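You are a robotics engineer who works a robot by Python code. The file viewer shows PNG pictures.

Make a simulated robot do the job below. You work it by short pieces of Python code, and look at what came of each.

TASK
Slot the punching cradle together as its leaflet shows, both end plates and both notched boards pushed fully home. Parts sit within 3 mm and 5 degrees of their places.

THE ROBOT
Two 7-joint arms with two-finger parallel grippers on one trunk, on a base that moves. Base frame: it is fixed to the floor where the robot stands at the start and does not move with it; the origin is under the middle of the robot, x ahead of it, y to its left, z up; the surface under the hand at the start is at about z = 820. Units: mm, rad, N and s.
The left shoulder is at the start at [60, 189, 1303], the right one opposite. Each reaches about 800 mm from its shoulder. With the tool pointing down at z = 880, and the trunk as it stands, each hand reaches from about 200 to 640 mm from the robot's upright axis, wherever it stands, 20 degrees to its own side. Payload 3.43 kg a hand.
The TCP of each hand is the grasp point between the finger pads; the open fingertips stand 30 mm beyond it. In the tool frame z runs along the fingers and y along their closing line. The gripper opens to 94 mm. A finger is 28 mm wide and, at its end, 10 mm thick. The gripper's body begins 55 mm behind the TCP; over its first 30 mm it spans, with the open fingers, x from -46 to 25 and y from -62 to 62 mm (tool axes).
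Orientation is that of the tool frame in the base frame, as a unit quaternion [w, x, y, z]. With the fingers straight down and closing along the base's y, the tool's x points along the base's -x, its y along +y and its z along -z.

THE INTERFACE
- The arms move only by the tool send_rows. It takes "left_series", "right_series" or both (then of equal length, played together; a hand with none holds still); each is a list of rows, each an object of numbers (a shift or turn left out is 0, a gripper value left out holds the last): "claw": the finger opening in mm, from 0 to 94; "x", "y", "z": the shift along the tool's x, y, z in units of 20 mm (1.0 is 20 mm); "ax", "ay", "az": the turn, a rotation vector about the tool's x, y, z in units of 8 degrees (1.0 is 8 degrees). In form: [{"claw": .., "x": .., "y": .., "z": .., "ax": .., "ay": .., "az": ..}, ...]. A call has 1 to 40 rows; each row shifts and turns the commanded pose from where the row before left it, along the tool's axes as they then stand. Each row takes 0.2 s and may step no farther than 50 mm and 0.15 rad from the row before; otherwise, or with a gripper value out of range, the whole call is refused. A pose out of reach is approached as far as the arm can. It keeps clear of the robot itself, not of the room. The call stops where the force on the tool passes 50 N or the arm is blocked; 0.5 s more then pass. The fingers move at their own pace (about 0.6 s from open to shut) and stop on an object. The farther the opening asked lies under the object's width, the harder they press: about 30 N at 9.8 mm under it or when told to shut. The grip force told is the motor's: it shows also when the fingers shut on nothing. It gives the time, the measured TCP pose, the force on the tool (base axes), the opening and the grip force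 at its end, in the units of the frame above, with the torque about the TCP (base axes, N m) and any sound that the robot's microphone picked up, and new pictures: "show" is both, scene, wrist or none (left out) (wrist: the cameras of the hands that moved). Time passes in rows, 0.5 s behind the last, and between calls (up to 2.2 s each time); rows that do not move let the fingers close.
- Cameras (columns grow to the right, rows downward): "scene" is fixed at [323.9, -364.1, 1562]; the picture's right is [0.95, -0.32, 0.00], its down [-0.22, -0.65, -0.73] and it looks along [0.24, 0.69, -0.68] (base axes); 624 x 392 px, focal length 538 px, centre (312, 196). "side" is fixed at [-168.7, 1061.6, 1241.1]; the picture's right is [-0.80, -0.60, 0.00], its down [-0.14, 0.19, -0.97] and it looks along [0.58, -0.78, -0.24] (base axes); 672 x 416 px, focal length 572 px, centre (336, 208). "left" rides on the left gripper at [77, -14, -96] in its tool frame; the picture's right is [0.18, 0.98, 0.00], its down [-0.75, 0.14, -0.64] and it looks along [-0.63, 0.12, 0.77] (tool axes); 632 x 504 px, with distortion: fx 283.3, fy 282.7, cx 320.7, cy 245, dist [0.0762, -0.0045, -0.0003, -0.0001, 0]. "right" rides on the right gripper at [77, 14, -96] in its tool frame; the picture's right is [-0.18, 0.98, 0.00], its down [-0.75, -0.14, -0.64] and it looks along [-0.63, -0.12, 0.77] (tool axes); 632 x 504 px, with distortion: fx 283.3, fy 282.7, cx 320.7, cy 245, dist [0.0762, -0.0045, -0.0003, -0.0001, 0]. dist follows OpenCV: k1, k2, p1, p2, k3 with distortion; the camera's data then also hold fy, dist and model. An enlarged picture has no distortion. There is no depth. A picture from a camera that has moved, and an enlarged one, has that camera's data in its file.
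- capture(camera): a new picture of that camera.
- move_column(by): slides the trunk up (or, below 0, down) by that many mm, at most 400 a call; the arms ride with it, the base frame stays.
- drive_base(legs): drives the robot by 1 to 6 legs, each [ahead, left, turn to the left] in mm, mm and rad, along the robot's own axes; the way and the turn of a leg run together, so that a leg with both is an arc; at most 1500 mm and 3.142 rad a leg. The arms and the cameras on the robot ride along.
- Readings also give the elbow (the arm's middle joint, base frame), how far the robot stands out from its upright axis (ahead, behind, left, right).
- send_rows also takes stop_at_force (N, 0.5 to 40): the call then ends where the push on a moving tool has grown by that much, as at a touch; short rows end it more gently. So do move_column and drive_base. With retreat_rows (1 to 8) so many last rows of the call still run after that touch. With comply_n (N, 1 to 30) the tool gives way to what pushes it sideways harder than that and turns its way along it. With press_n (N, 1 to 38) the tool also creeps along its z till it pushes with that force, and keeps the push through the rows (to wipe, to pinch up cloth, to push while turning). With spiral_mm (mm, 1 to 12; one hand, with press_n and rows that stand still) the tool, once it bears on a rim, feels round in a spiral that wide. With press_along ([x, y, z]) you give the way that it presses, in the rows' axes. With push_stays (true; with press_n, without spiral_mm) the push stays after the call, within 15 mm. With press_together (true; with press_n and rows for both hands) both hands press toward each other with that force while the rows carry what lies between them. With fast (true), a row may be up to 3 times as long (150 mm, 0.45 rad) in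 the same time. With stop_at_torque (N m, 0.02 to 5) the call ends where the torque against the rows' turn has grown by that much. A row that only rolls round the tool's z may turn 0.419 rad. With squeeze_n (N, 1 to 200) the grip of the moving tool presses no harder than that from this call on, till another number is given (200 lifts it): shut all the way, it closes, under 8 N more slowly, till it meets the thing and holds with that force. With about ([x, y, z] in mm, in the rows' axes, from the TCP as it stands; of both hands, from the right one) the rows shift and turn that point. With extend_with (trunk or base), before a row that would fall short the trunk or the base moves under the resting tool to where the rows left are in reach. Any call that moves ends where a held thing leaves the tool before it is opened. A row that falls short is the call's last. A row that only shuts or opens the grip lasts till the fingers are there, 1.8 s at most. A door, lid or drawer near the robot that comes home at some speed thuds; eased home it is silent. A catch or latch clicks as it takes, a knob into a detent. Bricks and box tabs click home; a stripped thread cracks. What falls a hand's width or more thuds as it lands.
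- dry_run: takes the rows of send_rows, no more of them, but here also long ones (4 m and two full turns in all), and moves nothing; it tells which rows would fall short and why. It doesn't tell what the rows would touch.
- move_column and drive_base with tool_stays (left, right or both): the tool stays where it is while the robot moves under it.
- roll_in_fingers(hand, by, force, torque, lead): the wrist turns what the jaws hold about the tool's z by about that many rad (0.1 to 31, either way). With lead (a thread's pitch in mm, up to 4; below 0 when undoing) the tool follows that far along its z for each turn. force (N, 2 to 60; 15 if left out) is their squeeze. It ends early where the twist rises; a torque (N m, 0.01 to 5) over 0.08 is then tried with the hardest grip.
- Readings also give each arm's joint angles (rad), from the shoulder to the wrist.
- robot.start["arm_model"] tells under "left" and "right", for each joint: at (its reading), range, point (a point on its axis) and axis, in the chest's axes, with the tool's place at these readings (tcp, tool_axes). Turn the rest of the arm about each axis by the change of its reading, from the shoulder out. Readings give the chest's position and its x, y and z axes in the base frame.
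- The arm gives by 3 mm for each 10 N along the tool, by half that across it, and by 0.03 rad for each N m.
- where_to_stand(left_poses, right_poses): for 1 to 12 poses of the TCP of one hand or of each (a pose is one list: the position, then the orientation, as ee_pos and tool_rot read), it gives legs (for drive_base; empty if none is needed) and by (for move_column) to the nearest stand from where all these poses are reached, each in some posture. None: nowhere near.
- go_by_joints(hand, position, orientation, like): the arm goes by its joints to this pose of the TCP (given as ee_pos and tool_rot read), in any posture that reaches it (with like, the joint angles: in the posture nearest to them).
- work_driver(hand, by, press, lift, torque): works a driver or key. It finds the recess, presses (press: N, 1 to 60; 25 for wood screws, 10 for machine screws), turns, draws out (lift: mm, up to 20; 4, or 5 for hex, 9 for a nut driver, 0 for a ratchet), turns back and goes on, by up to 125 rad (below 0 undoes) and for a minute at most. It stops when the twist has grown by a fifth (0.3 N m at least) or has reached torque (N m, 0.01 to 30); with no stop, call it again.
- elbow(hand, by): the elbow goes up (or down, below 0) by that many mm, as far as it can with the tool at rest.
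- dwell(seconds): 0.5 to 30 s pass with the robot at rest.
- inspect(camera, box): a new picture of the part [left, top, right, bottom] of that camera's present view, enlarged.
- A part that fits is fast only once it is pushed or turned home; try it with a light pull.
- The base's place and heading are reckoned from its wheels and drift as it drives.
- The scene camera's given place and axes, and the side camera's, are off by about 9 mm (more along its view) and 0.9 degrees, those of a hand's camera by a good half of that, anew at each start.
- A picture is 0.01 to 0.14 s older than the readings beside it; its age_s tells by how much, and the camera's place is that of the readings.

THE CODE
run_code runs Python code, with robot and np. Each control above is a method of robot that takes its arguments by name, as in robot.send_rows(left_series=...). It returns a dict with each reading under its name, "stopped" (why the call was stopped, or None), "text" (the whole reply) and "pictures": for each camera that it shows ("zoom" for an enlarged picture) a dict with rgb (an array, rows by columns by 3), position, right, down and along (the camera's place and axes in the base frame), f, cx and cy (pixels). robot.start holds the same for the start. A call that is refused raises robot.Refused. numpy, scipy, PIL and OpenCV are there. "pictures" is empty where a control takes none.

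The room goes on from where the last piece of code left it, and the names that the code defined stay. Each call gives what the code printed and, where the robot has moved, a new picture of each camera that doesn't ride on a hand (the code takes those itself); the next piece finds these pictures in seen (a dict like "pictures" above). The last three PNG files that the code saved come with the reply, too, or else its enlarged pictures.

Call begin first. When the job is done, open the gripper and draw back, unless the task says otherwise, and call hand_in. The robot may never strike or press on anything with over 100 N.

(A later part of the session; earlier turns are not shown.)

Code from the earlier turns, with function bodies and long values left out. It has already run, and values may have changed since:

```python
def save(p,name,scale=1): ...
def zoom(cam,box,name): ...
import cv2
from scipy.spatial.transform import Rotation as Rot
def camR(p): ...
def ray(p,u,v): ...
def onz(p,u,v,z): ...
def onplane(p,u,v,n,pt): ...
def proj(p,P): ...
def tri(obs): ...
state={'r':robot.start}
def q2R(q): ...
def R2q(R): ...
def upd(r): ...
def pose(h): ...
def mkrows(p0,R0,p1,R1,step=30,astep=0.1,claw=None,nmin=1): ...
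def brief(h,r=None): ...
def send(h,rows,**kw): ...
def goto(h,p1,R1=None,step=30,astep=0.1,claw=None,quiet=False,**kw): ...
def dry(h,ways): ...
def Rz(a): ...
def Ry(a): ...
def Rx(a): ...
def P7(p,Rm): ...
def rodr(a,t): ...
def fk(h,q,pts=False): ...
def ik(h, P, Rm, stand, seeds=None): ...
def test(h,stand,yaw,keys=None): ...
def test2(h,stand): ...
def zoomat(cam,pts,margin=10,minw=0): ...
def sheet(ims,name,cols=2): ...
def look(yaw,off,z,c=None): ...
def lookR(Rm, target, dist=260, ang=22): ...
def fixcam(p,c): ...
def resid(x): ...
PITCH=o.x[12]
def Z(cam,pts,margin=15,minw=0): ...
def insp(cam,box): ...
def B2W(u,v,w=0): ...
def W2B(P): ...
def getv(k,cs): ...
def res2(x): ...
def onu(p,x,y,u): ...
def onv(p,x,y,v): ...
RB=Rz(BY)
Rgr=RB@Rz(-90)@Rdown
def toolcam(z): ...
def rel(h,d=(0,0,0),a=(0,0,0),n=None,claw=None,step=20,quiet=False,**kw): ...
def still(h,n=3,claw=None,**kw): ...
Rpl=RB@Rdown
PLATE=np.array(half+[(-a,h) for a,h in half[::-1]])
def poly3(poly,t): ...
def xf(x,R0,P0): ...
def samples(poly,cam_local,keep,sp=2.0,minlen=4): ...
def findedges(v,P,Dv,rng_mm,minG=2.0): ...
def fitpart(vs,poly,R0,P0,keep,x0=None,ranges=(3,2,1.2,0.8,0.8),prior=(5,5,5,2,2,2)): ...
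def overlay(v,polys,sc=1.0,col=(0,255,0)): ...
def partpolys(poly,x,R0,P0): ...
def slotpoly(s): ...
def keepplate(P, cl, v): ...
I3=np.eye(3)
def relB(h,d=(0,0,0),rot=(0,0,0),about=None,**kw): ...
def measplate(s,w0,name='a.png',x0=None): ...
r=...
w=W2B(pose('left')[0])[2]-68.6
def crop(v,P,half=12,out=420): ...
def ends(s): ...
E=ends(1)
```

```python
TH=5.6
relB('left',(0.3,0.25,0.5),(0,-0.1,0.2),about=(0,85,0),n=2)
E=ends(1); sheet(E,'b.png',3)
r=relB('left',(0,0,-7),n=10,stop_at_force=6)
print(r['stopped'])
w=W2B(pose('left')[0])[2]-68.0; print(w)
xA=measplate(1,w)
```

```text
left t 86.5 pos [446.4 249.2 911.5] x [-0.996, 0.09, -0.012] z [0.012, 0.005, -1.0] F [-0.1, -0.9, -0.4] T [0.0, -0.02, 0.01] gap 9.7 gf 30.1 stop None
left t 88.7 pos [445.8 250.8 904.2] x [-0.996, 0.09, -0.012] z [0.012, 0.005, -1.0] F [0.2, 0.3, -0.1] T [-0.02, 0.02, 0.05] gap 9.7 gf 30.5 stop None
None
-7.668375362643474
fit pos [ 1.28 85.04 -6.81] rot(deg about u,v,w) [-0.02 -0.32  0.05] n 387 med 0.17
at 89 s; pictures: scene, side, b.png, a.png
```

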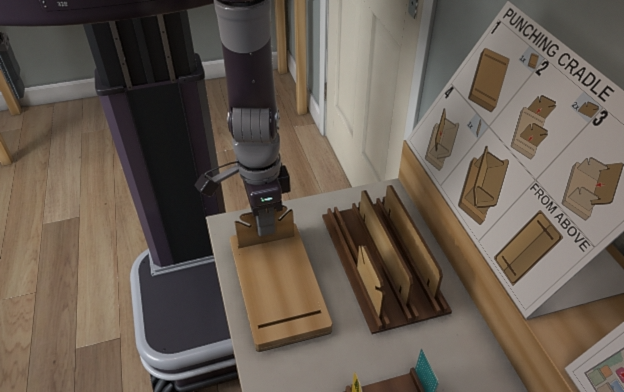

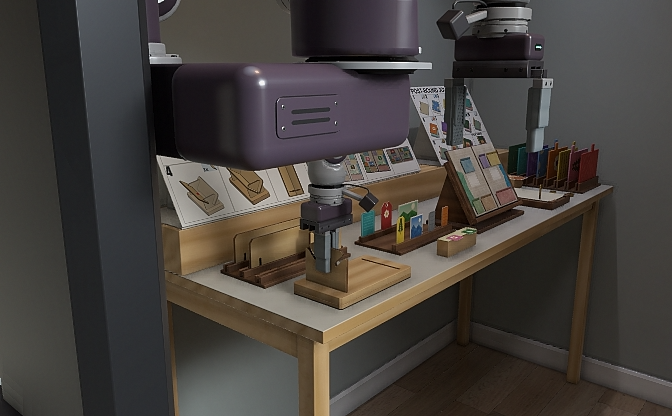

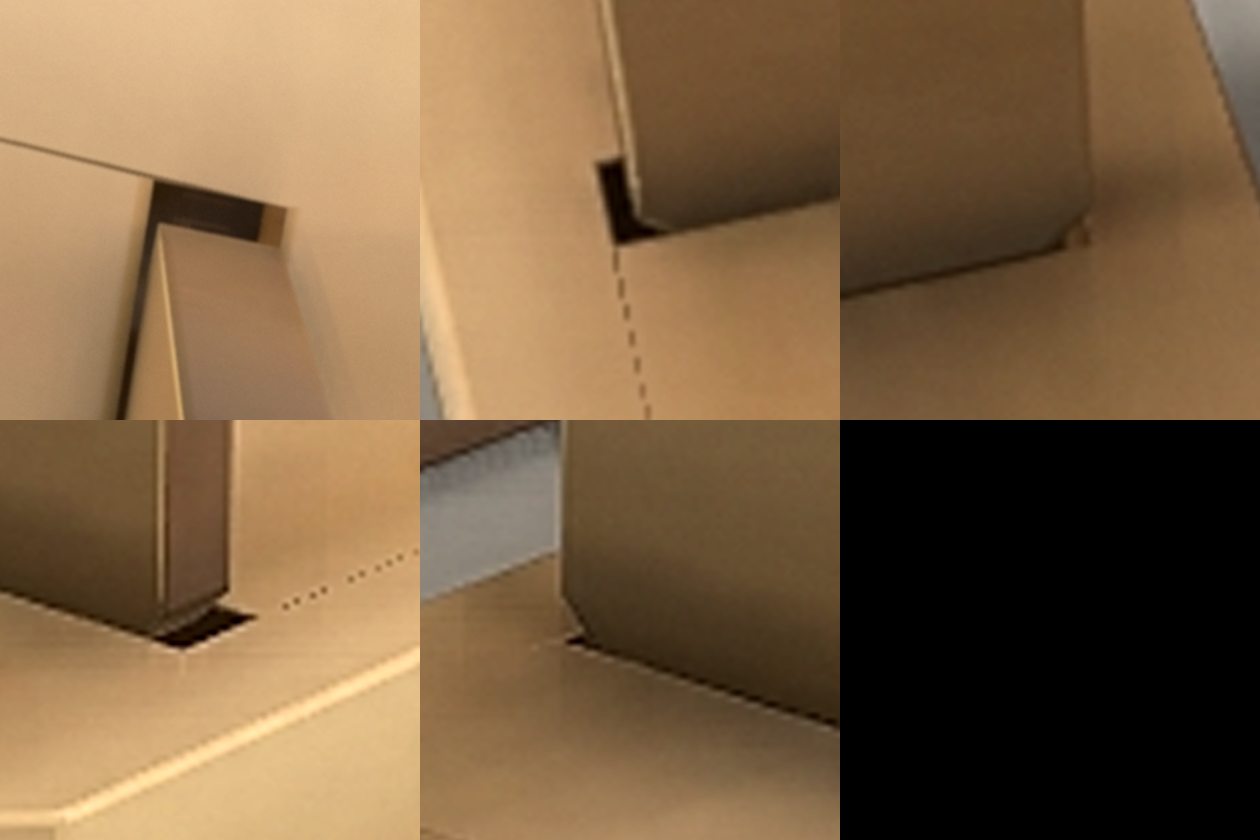

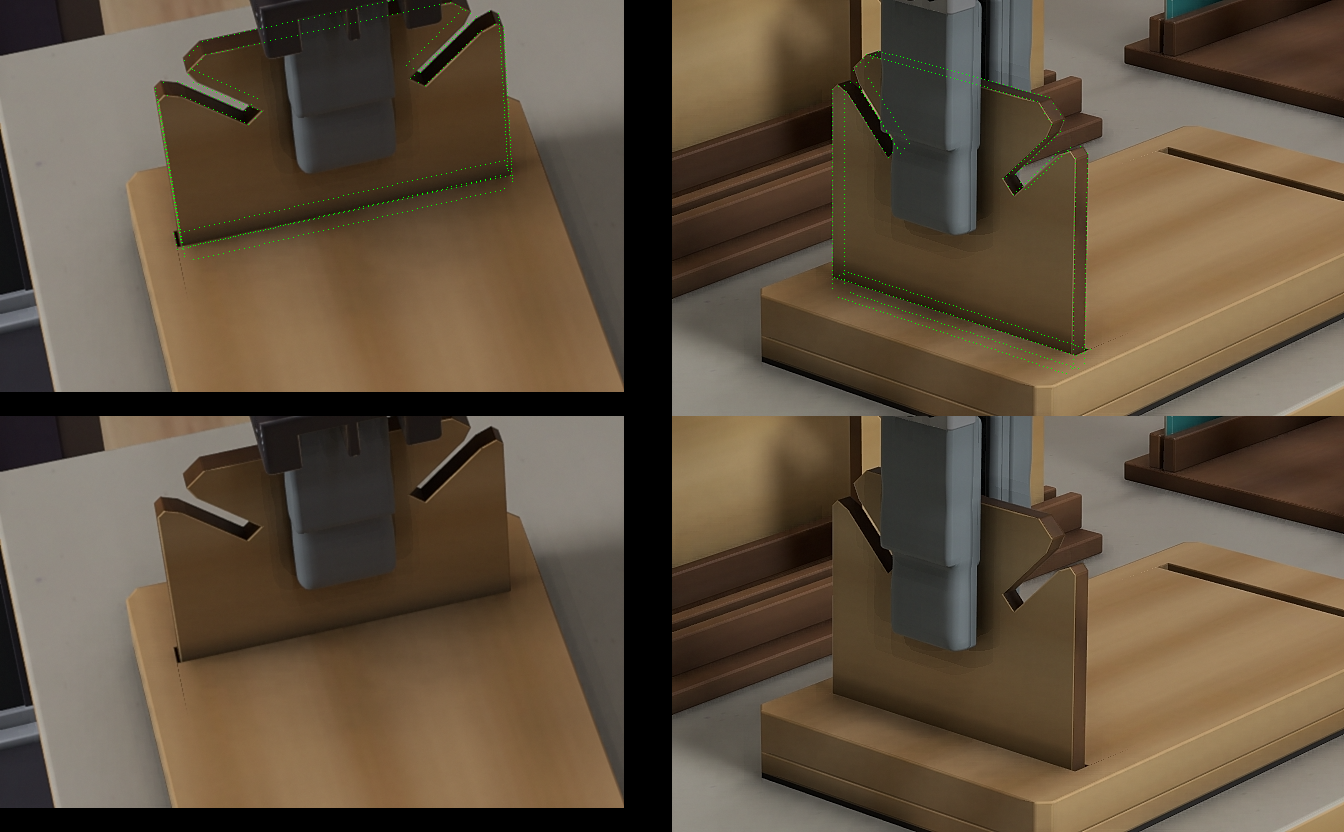

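```python
r=relB('left',(-0.4,0,-3),n=3,stop_at_force=10)
if not r['stopped']:
    r=relB('left',(0,0,-10),n=10,stop_at_force=15)
print(r['stopped'])
w=W2B(pose('left')[0])[2]-67.5; print(w)
xA=measplate(1,w)
```

```text
left t 90.1 pos [445.6 249.5 901.9] x [-0.996, 0.092, -0.012] z [0.012, 0.001, -1.0] F [0.3, -1.1, 0.4] T [-0.08, 0.04, 0.04] gap 9.7 gf 30.4 stop None
left t 92.7 pos [446.4 250.6 897.2] x [-0.996, 0.092, -0.01] z [0.01, -0.0, -1.0] F [0.8, -2.3, 1.2] T [0.0, 0.04, 0.0] gap 9.7 gf 29.9 stop stopped in row 10 (left hand): the force on the tool changed by as much as was asked; the commanded pose now lies on the row's line, as far along as the tool got
stopped in row 10 (left hand): the force on the tool changed by as much as was asked; the commanded pose now lies on the row's line, as far along as the tool got
-14.168375362643474
fit pos [  0.54  84.98 -14.34] rot(deg about u,v,w) [-0.44  0.2   0.05] n 372 med 0.16
at 93 s; pictures: scene, side, a.png
```

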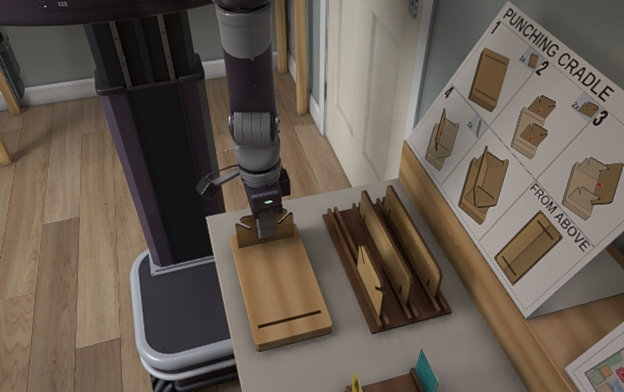

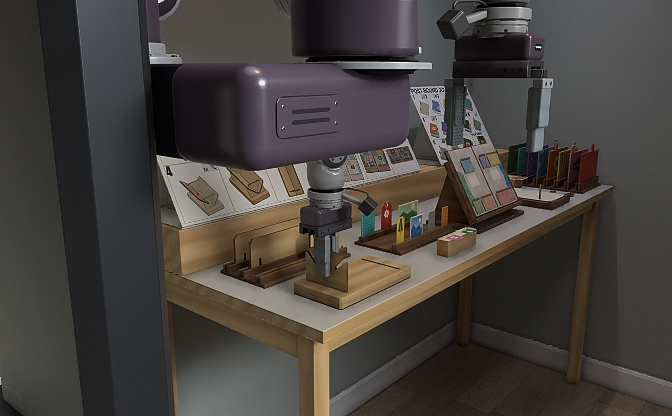

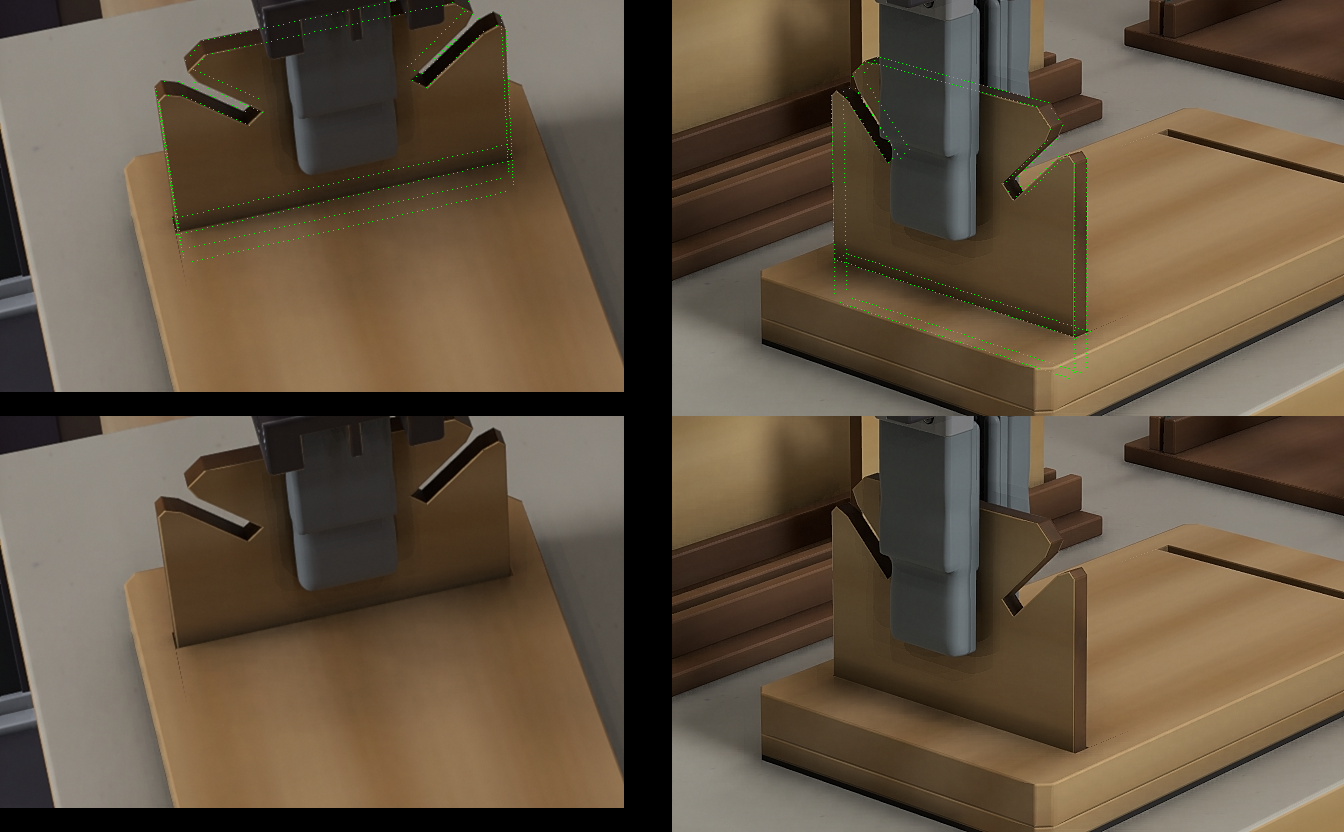

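```python
r=still('left',12,press_n=25); print(r['text'].split('chest axes')[1])
xA=measplate(1,-14.3); brief('left')
```

```text
left t 96.0 pos [445.3 250.  894.9] x [-0.996, 0.092, -0.01] z [0.01, -0.002, -1.0] F [2.5, 1.1, 24.3] T [0.04, 0.05, -0.01] gap 9.7 gf 29.9 stop None
: [[-0.0678, -0.9977, 0.0003], [0.9977, -0.0678, 0.0006], [-0.0006, 0.0004, 1.0]]
fit pos [  0.06  84.86 -14.54] rot(deg about u,v,w) [-0.22  0.22  0.05] n 368 med 0.16
left t 96.5 pos [445.2 249.9 894.8] x [-0.996, 0.092, -0.01] z [0.01, -0.002, -1.0] F [1.5, 0.9, 23.9] T [0.04, 0.01, 0.01] gap 9.7 gf 29.7 stop None
at 96 s; pictures: scene, side, a.png
```

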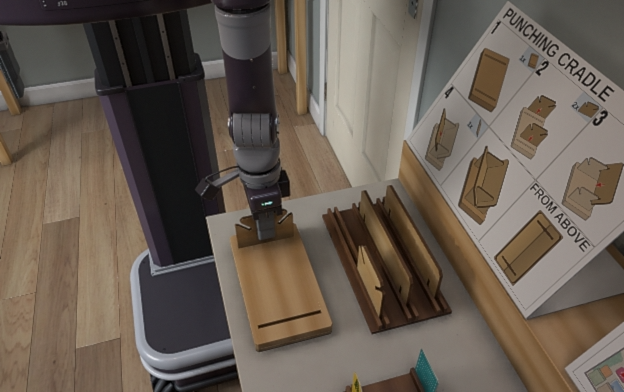

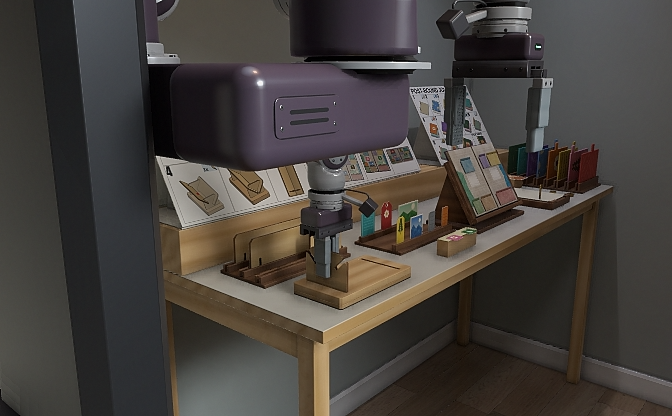

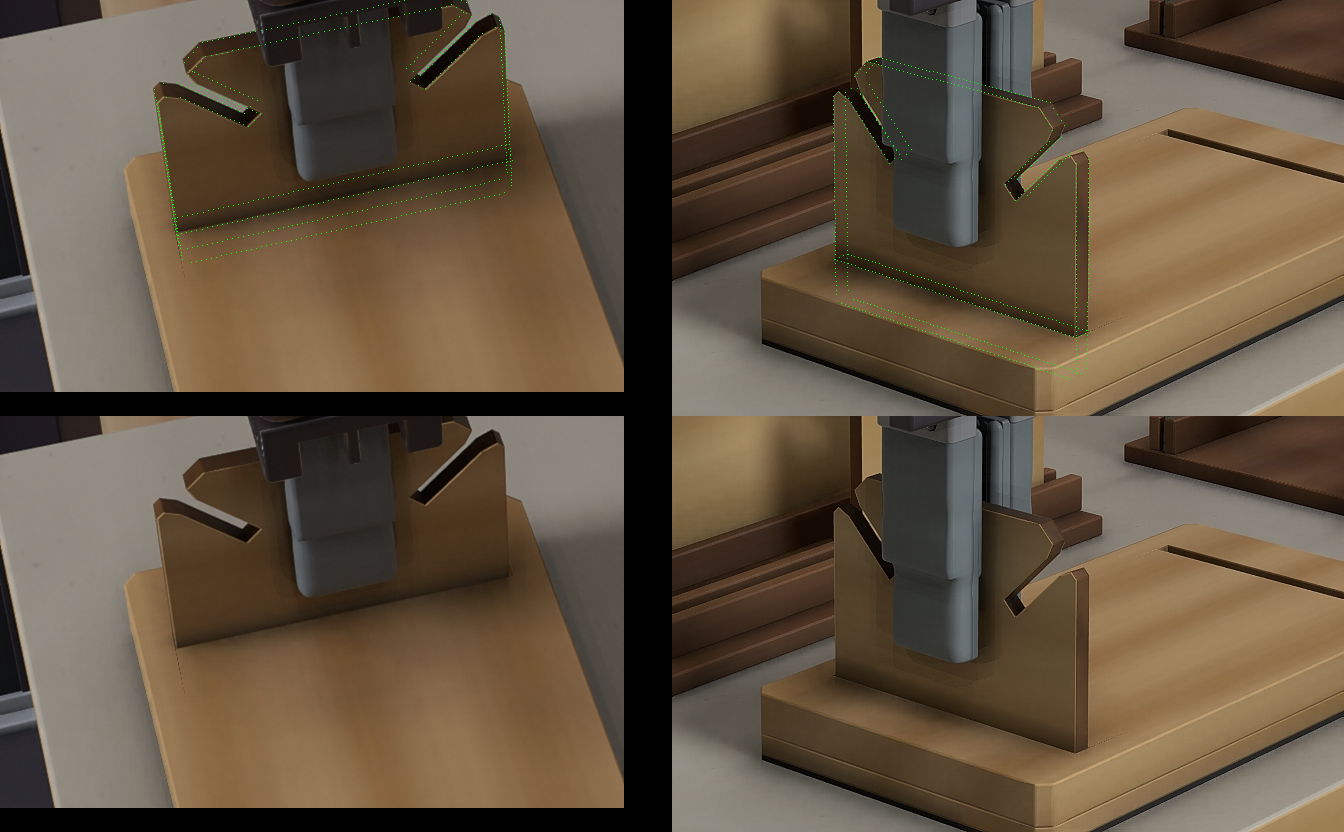

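```python
rel('left',(0,0,-4),n=4)
for i in range(4):
    if state['r']['left_force'][2]<5: break
    rel('left',(0,0,-1.5),n=2)
still('left',3,claw=28)
rel('left',(0,0,-75),n=5)
def keepall(P,cl,v): return P[2]>15.5
def measfree(s,name=None):
    pts=[B2W(a*55,s*PITCH/2,w) for a in(-1,1) for w in (-10,75)]
    b=Z('scene',pts,5); c=Z('side',pts,5); P0=[0,s*PITCH/2,-14.5]
    x=fitpart([b,c],PLATE,I3,P0,keepall)
    if name:
        pl=partpolys(PLATE,x,I3,P0)+[slotpoly(s)]; sheet([overlay(b,pl),overlay(c,pl)],name,2)
    return x
xA=measfree(1,'b.png')
goto('left',B2W(0,PITCH/2,140),Rgr)
goto('left',B2W(140.2,-68.3,125),Rgr); upd(robot.dwell(seconds=0.5))
a=Z('left',[B2W(140,-15,69),B2W(140,-105,69)],20); save(a,'a.png',1.5); print(W2B(pose('left')[0]))
```

```text
left t 97.3 pos [445.2 250.1 894.9] x [-0.996, 0.092, -0.01] z [0.01, -0.0, -1.0] F [0.8, 0.3, 12.9] T [0.03, 0.04, 0.01] gap 9.7 gf 29.8 stop None
left t 97.8 pos [445.2 250.  895. ] x [-0.996, 0.09, -0.01] z [0.01, 0.004, -1.0] F [-0.5, -0.3, 7.6] T [-0.05, 0.01, -0.02] gap 9.7 gf 29.5 stop None
left t 98.4 pos [445.7 250.2 895. ] x [-0.996, 0.09, -0.01] z [0.01, 0.004, -1.0] F [1.8, 0.0, 3.9] T [-0.04, 0.04, -0.07] gap 9.7 gf 29.8 stop None
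left t 99.8 pos [446.3 251.8 894.4] x [-0.996, 0.09, -0.01] z [0.01, 0.006, -1.0] F [-0.1, -0.5, 0.1] T [0.0, 0.01, -0.01] gap 28.5 gf 0.1 stop None
left t 101.2 pos [445.2 251.2 970. ] x [-0.996, 0.09, -0.008] z [0.008, 0.004, -1.0] F [0.2, -0.2, -0.5] T [0.01, -0.01, 0.01] gap 28.5 gf 0.0 stop None
fit pos [  0.63  84.99 -14.28] rot(deg about u,v,w) [-0.36  0.25  0.07] n 488 med 0.13
left t 104.9 pos [445.7 246.7 983.5] x [0.089, 0.996, 0.006] z [0.003, 0.006, -1.0] F [0.1, -0.1, 0.3] T [0.01, -0.02, 0.0] gap 28.5 gf 0.1 stop None
left t 107.2 pos [570.3  87.2 967.4] x [0.089, 0.996, -0.001] z [0.001, -0.001, -1.0] F [-0.1, -0.2, 0.4] T [-0.04, 0.0, 0.0] gap 28.5 gf 0.0 stop None
[138.82 -66.19 123.73]
at 108 s; pictures: scene, side, b.png, a.png
```

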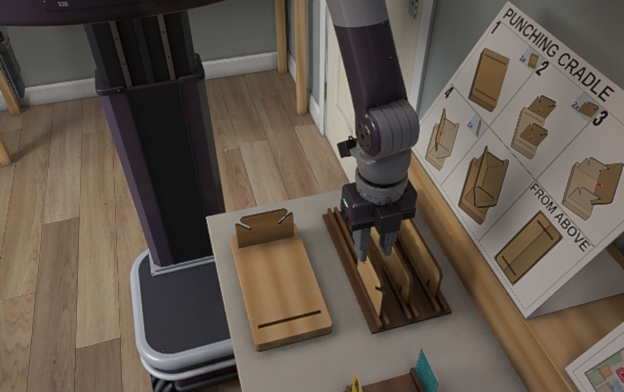

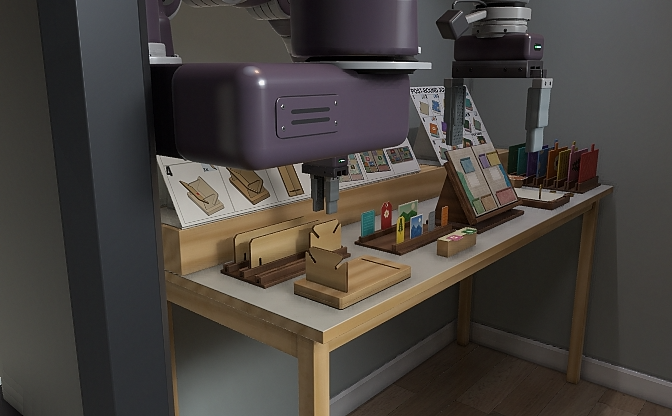

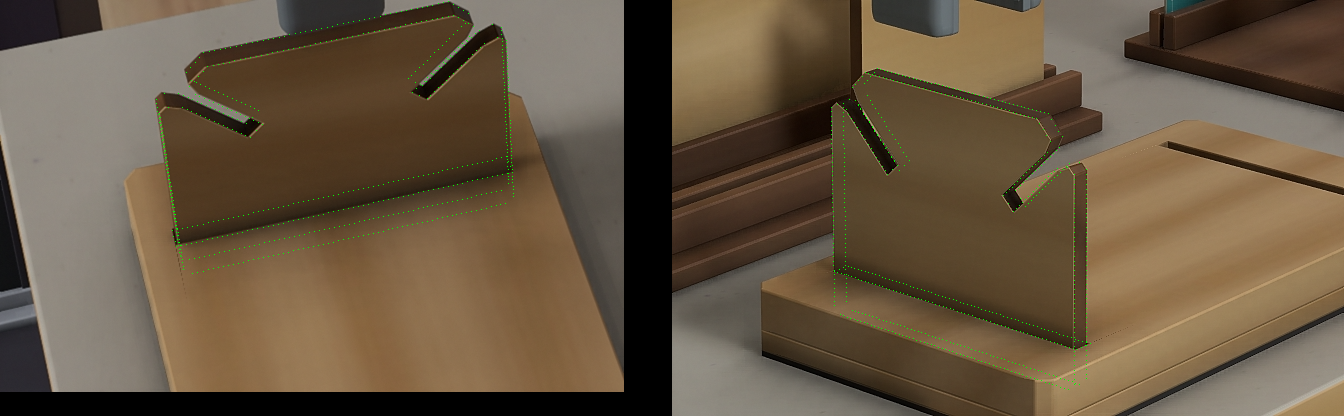

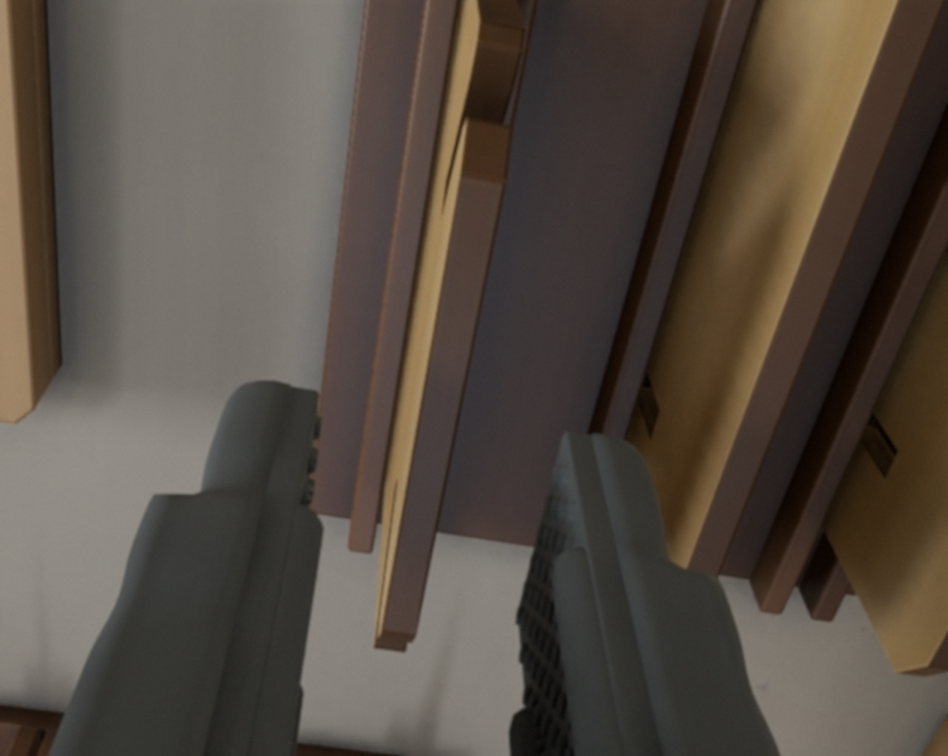

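```python
ta=toolcam(a)
q=np.array([onz(ta,x/1.5,y/1.5,54.3) for x,y in ((461,178),(503,183),(385,631),(416,634))]); print(q,q.mean(0))
c0=q.mean(0)
rel('left',(c0[0],c0[1],0),n=2)
rel('left',(0,0,54.3+15),stop_at_force=6)
upd(robot.dwell(seconds=0.5))
a=Z('left',[B2W(140,-15,69),B2W(140,-70,69)],20); save(a,'a.png',1.5); print(W2B(pose('left')[0]))
```

```text
[[ 32.9   -1.28  54.3 ]
 [ 33.25   4.1   54.3 ]
 [-38.75  -0.92  54.3 ]
 [-38.48   4.26  54.3 ]] [-2.77  1.54 54.3 ]
left t 108.4 pos [571.9  83.8 968.4] x [0.089, 0.996, -0.001] z [0.001, -0.001, -1.0] F [0.1, -0.7, -1.2] T [0.01, 0.01, -0.01] gap 28.5 gf 0.2 stop None
left t 111.6 pos [572.3  83.4 898.7] x [0.089, 0.996, -0.001] z [0.001, -0.001, -1.0] F [0.0, -0.5, -0.7] T [-0.01, 0.04, 0.0] gap 28.5 gf 0.0 stop None
[141.35 -69.88  54.93]
at 112 s; pictures: scene, side, a.png
```

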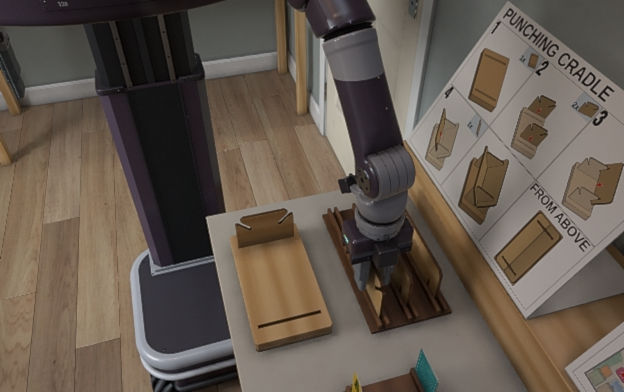

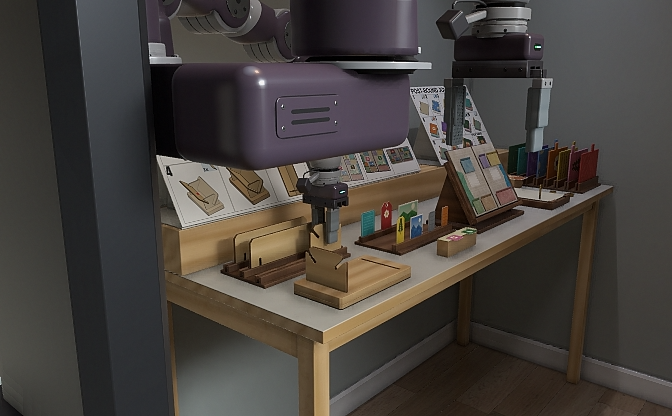

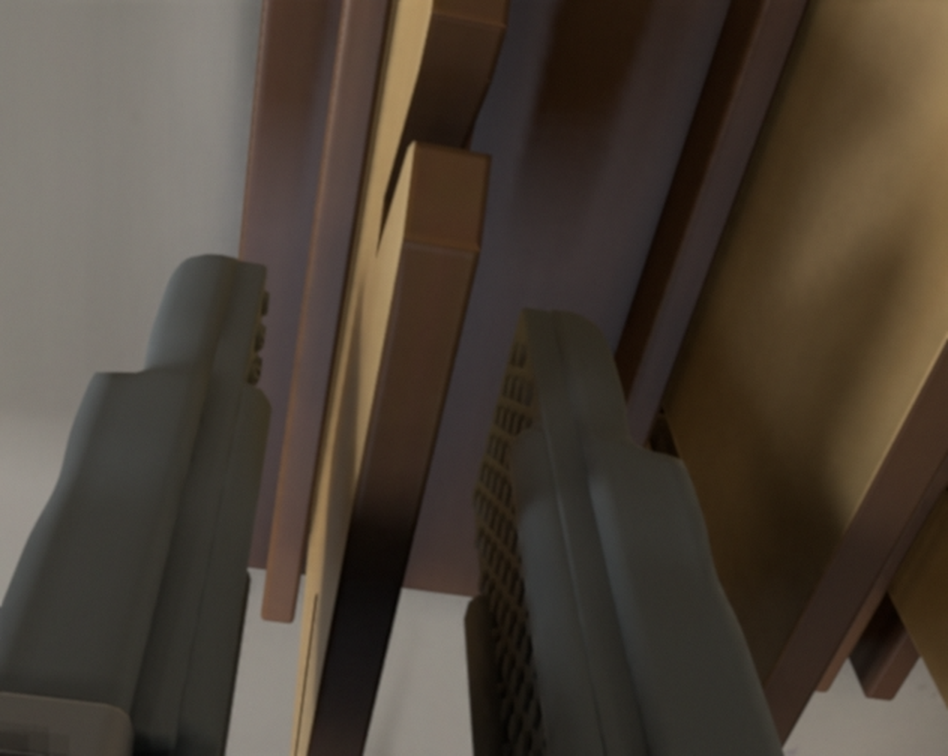

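```python
ta=toolcam(a)
q=np.array([onz(ta,x/1.5,y/1.5,-14.7) for x,y in ((403,243),(479,251))]); print(q,q.mean(0))
if abs(q.mean(0)[1])<1.0:
    still('left',2,claw=12)
    still('left',3,claw=0)
    upd(robot.dwell(seconds=0.5)); brief('left')
    if np.linalg.norm(state['r']['left_force'])<10:
        r=rel('left',(0,0,-25),n=5,stop_at_force=12)
        if not r['stopped']:
            rel('left',(0,0,-65),n=5)
            goto('left',B2W(0,-PITCH/2+20,150),Rgr)
            goto('left',B2W(0,-PITCH/2,150),Rpl)
            goto('left',B2W(0,-PITCH/2,70.3+15),Rpl,step=15)
            xB=measplate(-1,15)
```

```text
[[ 36.55  -3.84 -14.7 ]
 [ 36.93   1.9  -14.7 ]] [ 36.74  -0.97 -14.7 ]
left t 113.0 pos [572.3  83.6 899. ] x [0.089, 0.996, -0.001] z [0.001, -0.001, -1.0] F [-0.5, -0.2, -0.3] T [-0.02, -0.03, 0.0] gap 12.5 gf 0.1 stop None
left t 113.9 pos [572.1  83.7 898.9] x [0.089, 0.996, -0.007] z [0.001, -0.007, -1.0] F [-0.4, -0.5, 0.6] T [0.0, 0.01, 0.01] gap 9.6 gf 29.6 stop None
left t 114.4 pos [572.1  83.7 898.9] x [0.089, 0.996, -0.007] z [0.001, -0.007, -1.0] F [-0.8, -0.6, 0.8] T [0.01, 0.01, 0.03] gap 9.6 gf 29.7 stop None
left t 115.8 pos [571.7  83.7 925.3] x [0.089, 0.996, -0.007] z [0.001, -0.007, -1.0] F [0.1, -1.3, -0.3] T [-0.02, -0.06, 0.01] gap 9.6 gf 29.9 stop None
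left t 117.3 pos [571.5  83.5 988.7] x [0.089, 0.996, -0.007] z [0.001, -0.007, -1.0] F [0.4, 0.0, -0.1] T [0.01, 0.02, -0.01] gap 9.6 gf 30.6 stop None
left t 119.4 pos [434.1 101.1 994.9] x [0.086, 0.996, 0.007] z [-0.001, 0.007, -1.0] F [-0.8, -0.6, 0.3] T [-0.04, -0.01, -0.02] gap 9.6 gf 29.5 stop None
left t 123.0 pos [428.9  80.  993.6] x [-0.996, 0.088, -0.004] z [0.004, -0.008, -1.0] F [0.1, 0.1, -0.4] T [-0.02, -0.02, -0.01] gap 9.6 gf 29.8 stop None
left t 124.5 pos [431.6  81.6 929.4] x [-0.996, 0.088, 0.006] z [-0.006, 0.002, -1.0] F [-0.1, -0.2, -0.5] T [-0.01, 0.02, -0.03] gap 9.6 gf 29.8 stop None
fit pos [ -1.33 -83.18  15.93] rot(deg about u,v,w) [0.2  0.9  0.12] n 463 med 0.16
at 125 s; pictures: scene, side, a.png
```

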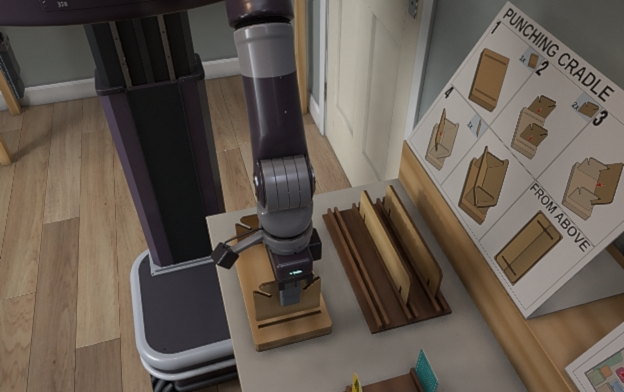

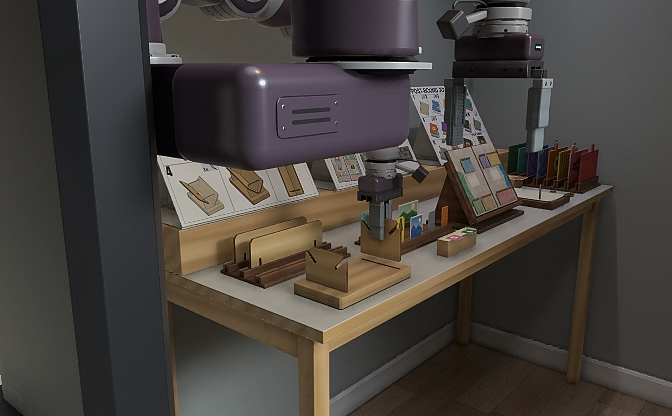

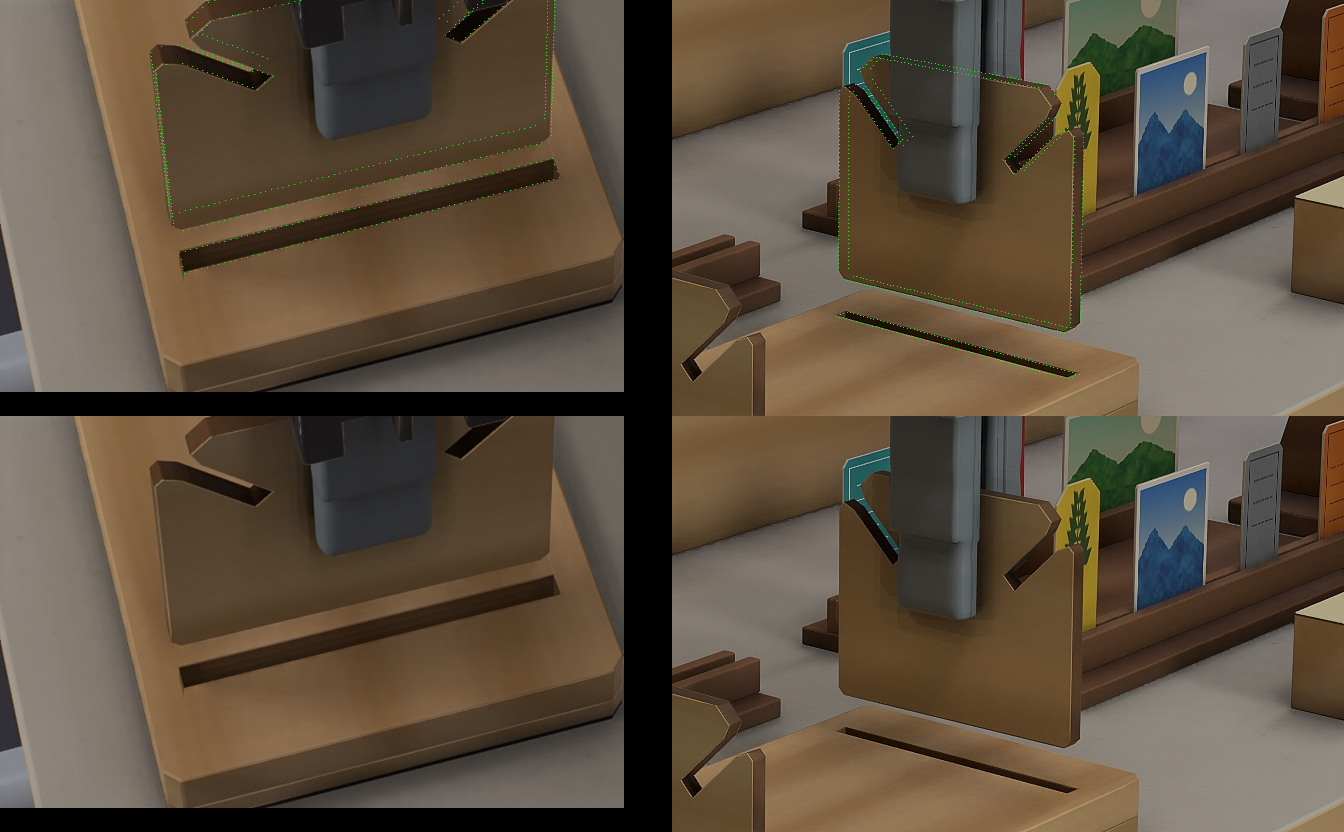

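```python
relB('left',(0.4+1.33,-84.65+83.18,2.5-15.93),(-0.3,-0.7,-0.1),about=(-1.33,-83.18,15.93),n=5,stop_at_force=5)
xB=measplate(-1,2.5)
E=ends(-1); sheet(E,'b.png',3)
```

```text
left t 126.4 pos [431.   82.7 917.9] x [-0.996, 0.092, -0.01] z [0.01, -0.006, -1.0] F [-0.4, -0.7, 0.3] T [-0.02, 0.01, 0.0] gap 9.6 gf 30.5 stop None
fit pos [  0.12 -85.06   0.23] rot(deg about u,v,w) [-2.65  0.04 -0.03] n 445 med 0.33
at 127 s; pictures: scene, side, a.png, b.png
```

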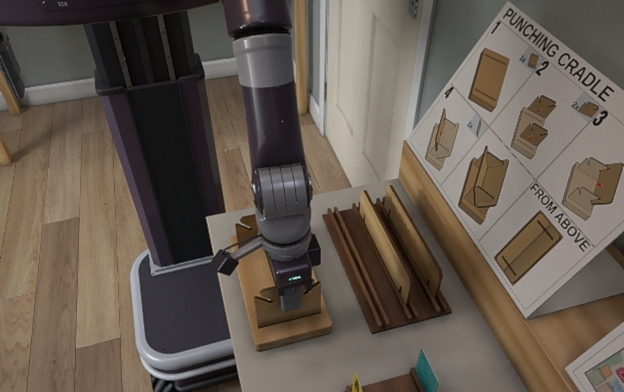

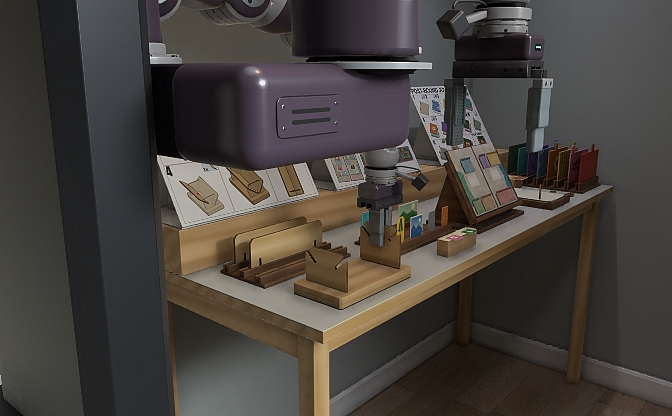

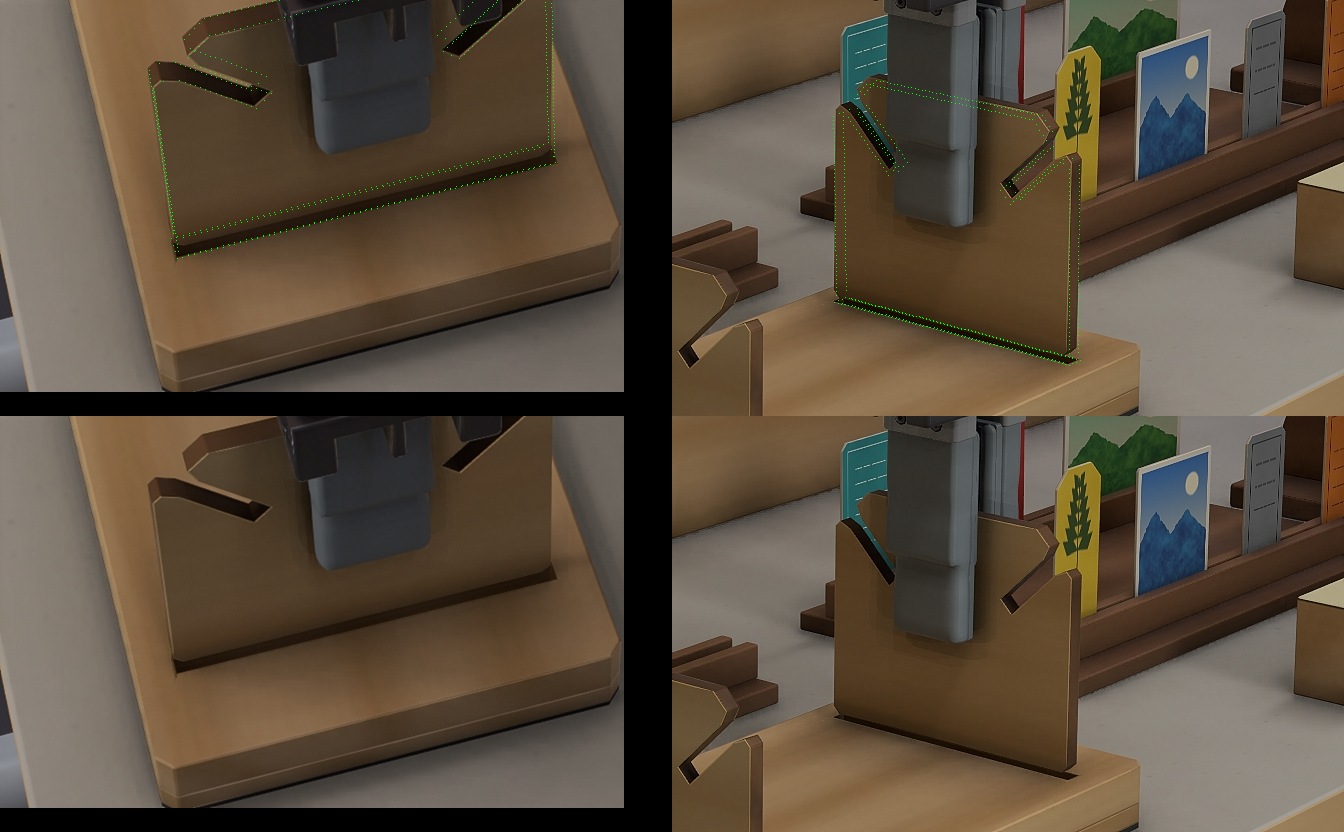

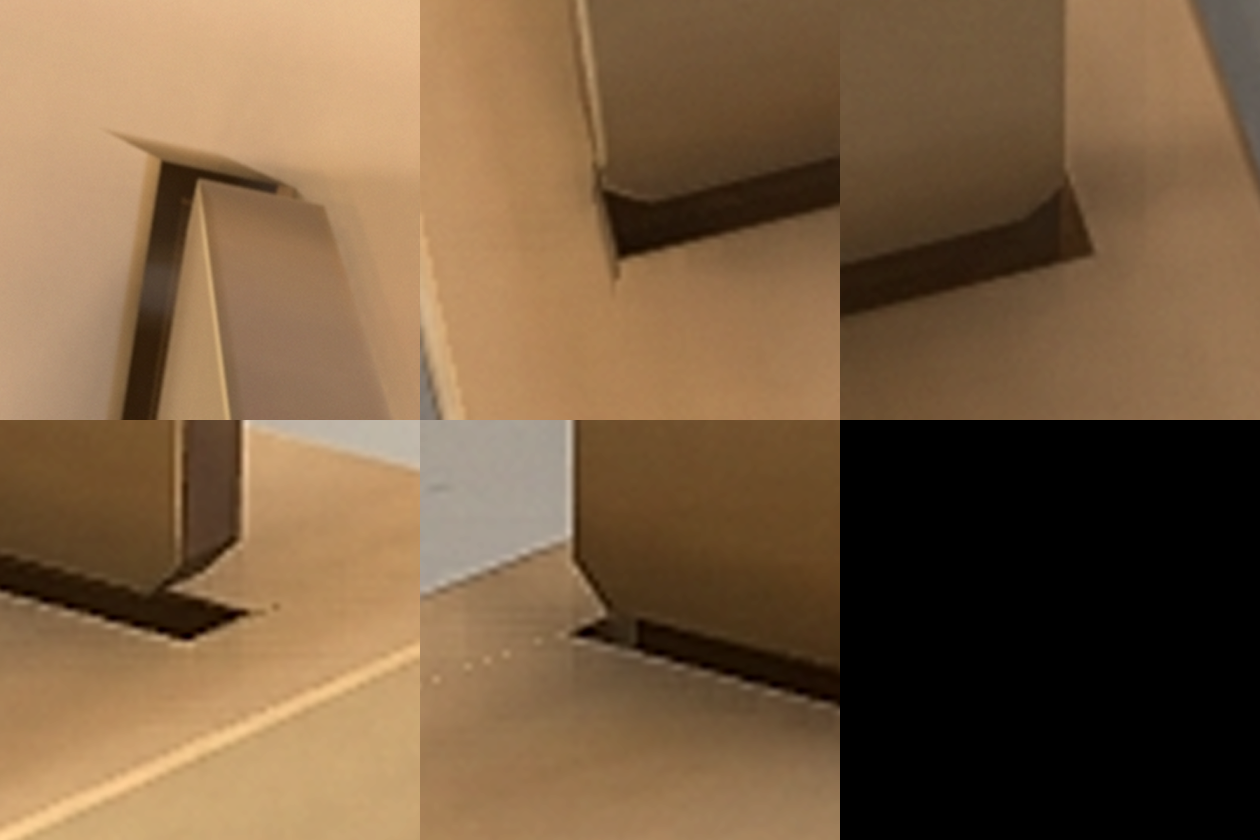

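```python
def measplate(s,w0,name='a.png',x0=None):
    upd(robot.dwell(seconds=0.5))
    pts=[B2W(a*55,s*PITCH/2,w) for a in(-1,1) for w in (min(w0,0),w0+92)]
    b=Z('scene',pts,5); c=Z('side',pts,5); P0=[0,s*PITCH/2,w0]
    x=fitpart([b,c],PLATE,I3,P0,lambda P,cl,v: keepplate(P,cl,v) and P[2]+w0>6,x0,prior=(5,5,5,0.7,1,1))
    if w0>1.5: x=fitpart([b,c],PLATE,I3,P0,keepplate,x,ranges=(0.7,0.7),prior=(5,5,5,0.7,1,1))
    pl=partpolys(PLATE,x,I3,P0)+[slotpoly(s)]
    sheet([overlay(b,pl),overlay(c,pl)],name,2); return x
xB=measplate(-1,2.5,x0=[0,1,0,0,0,0])
```

```text
fit pos [ -0.1  -83.09   2.2 ] rot(deg about u,v,w) [-0.09  0.21  0.19] n 390 med 0.14
fit pos [ -0.24 -82.88   1.64] rot(deg about u,v,w) [0.02 0.38 0.16] n 484 med 0.15
at 127 s; pictures: scene, side, a.png
```

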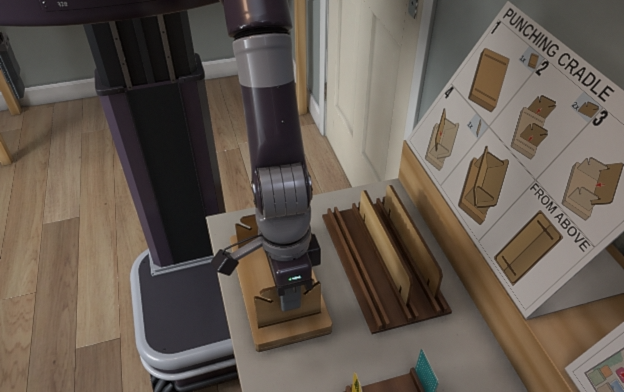

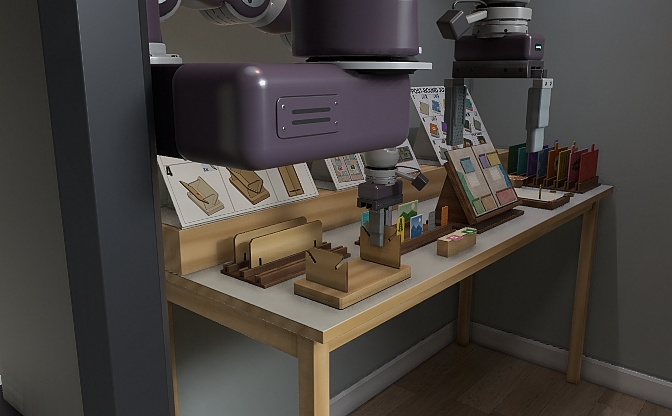

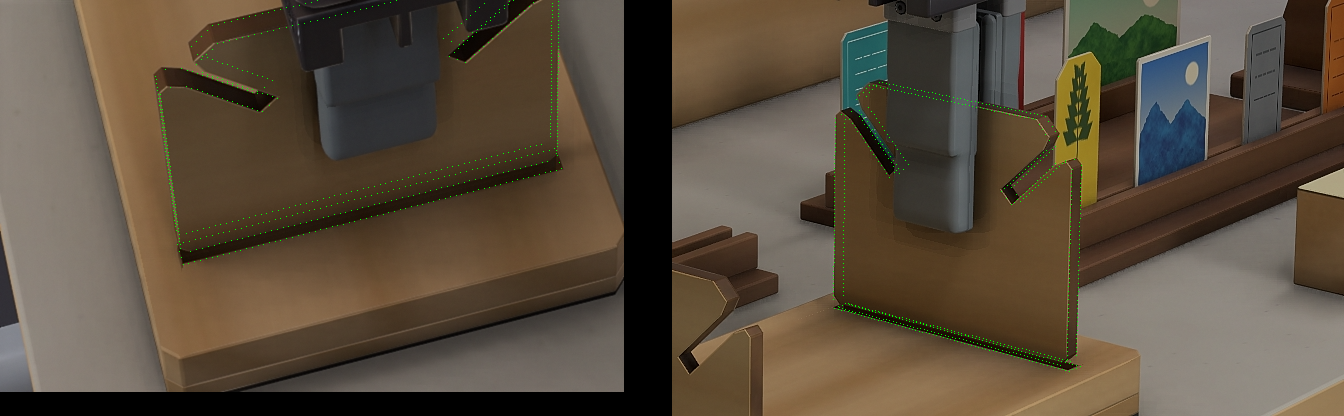

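```python
relB('left',(0.5,-1.6,0),n=3)
xB=measplate(-1,2.0)
E=ends(-1); sheet(E,'b.png',3)
```

```text
left t 128.1 pos [431.7  81.7 917. ] x [-0.996, 0.09, -0.01] z [0.01, -0.004, -1.0] F [-0.4, 0.2, -0.4] T [-0.03, -0.03, -0.01] gap 9.6 gf 29.8 stop None
fit pos [ -0.27 -84.26   2.05] rot(deg about u,v,w) [-0.16  0.16  0.15] n 391 med 0.16
fit pos [ -0.25 -84.58   2.32] rot(deg about u,v,w) [-0.39  0.2   0.15] n 478 med 0.19
at 129 s; pictures: scene, side, a.png, b.png
```

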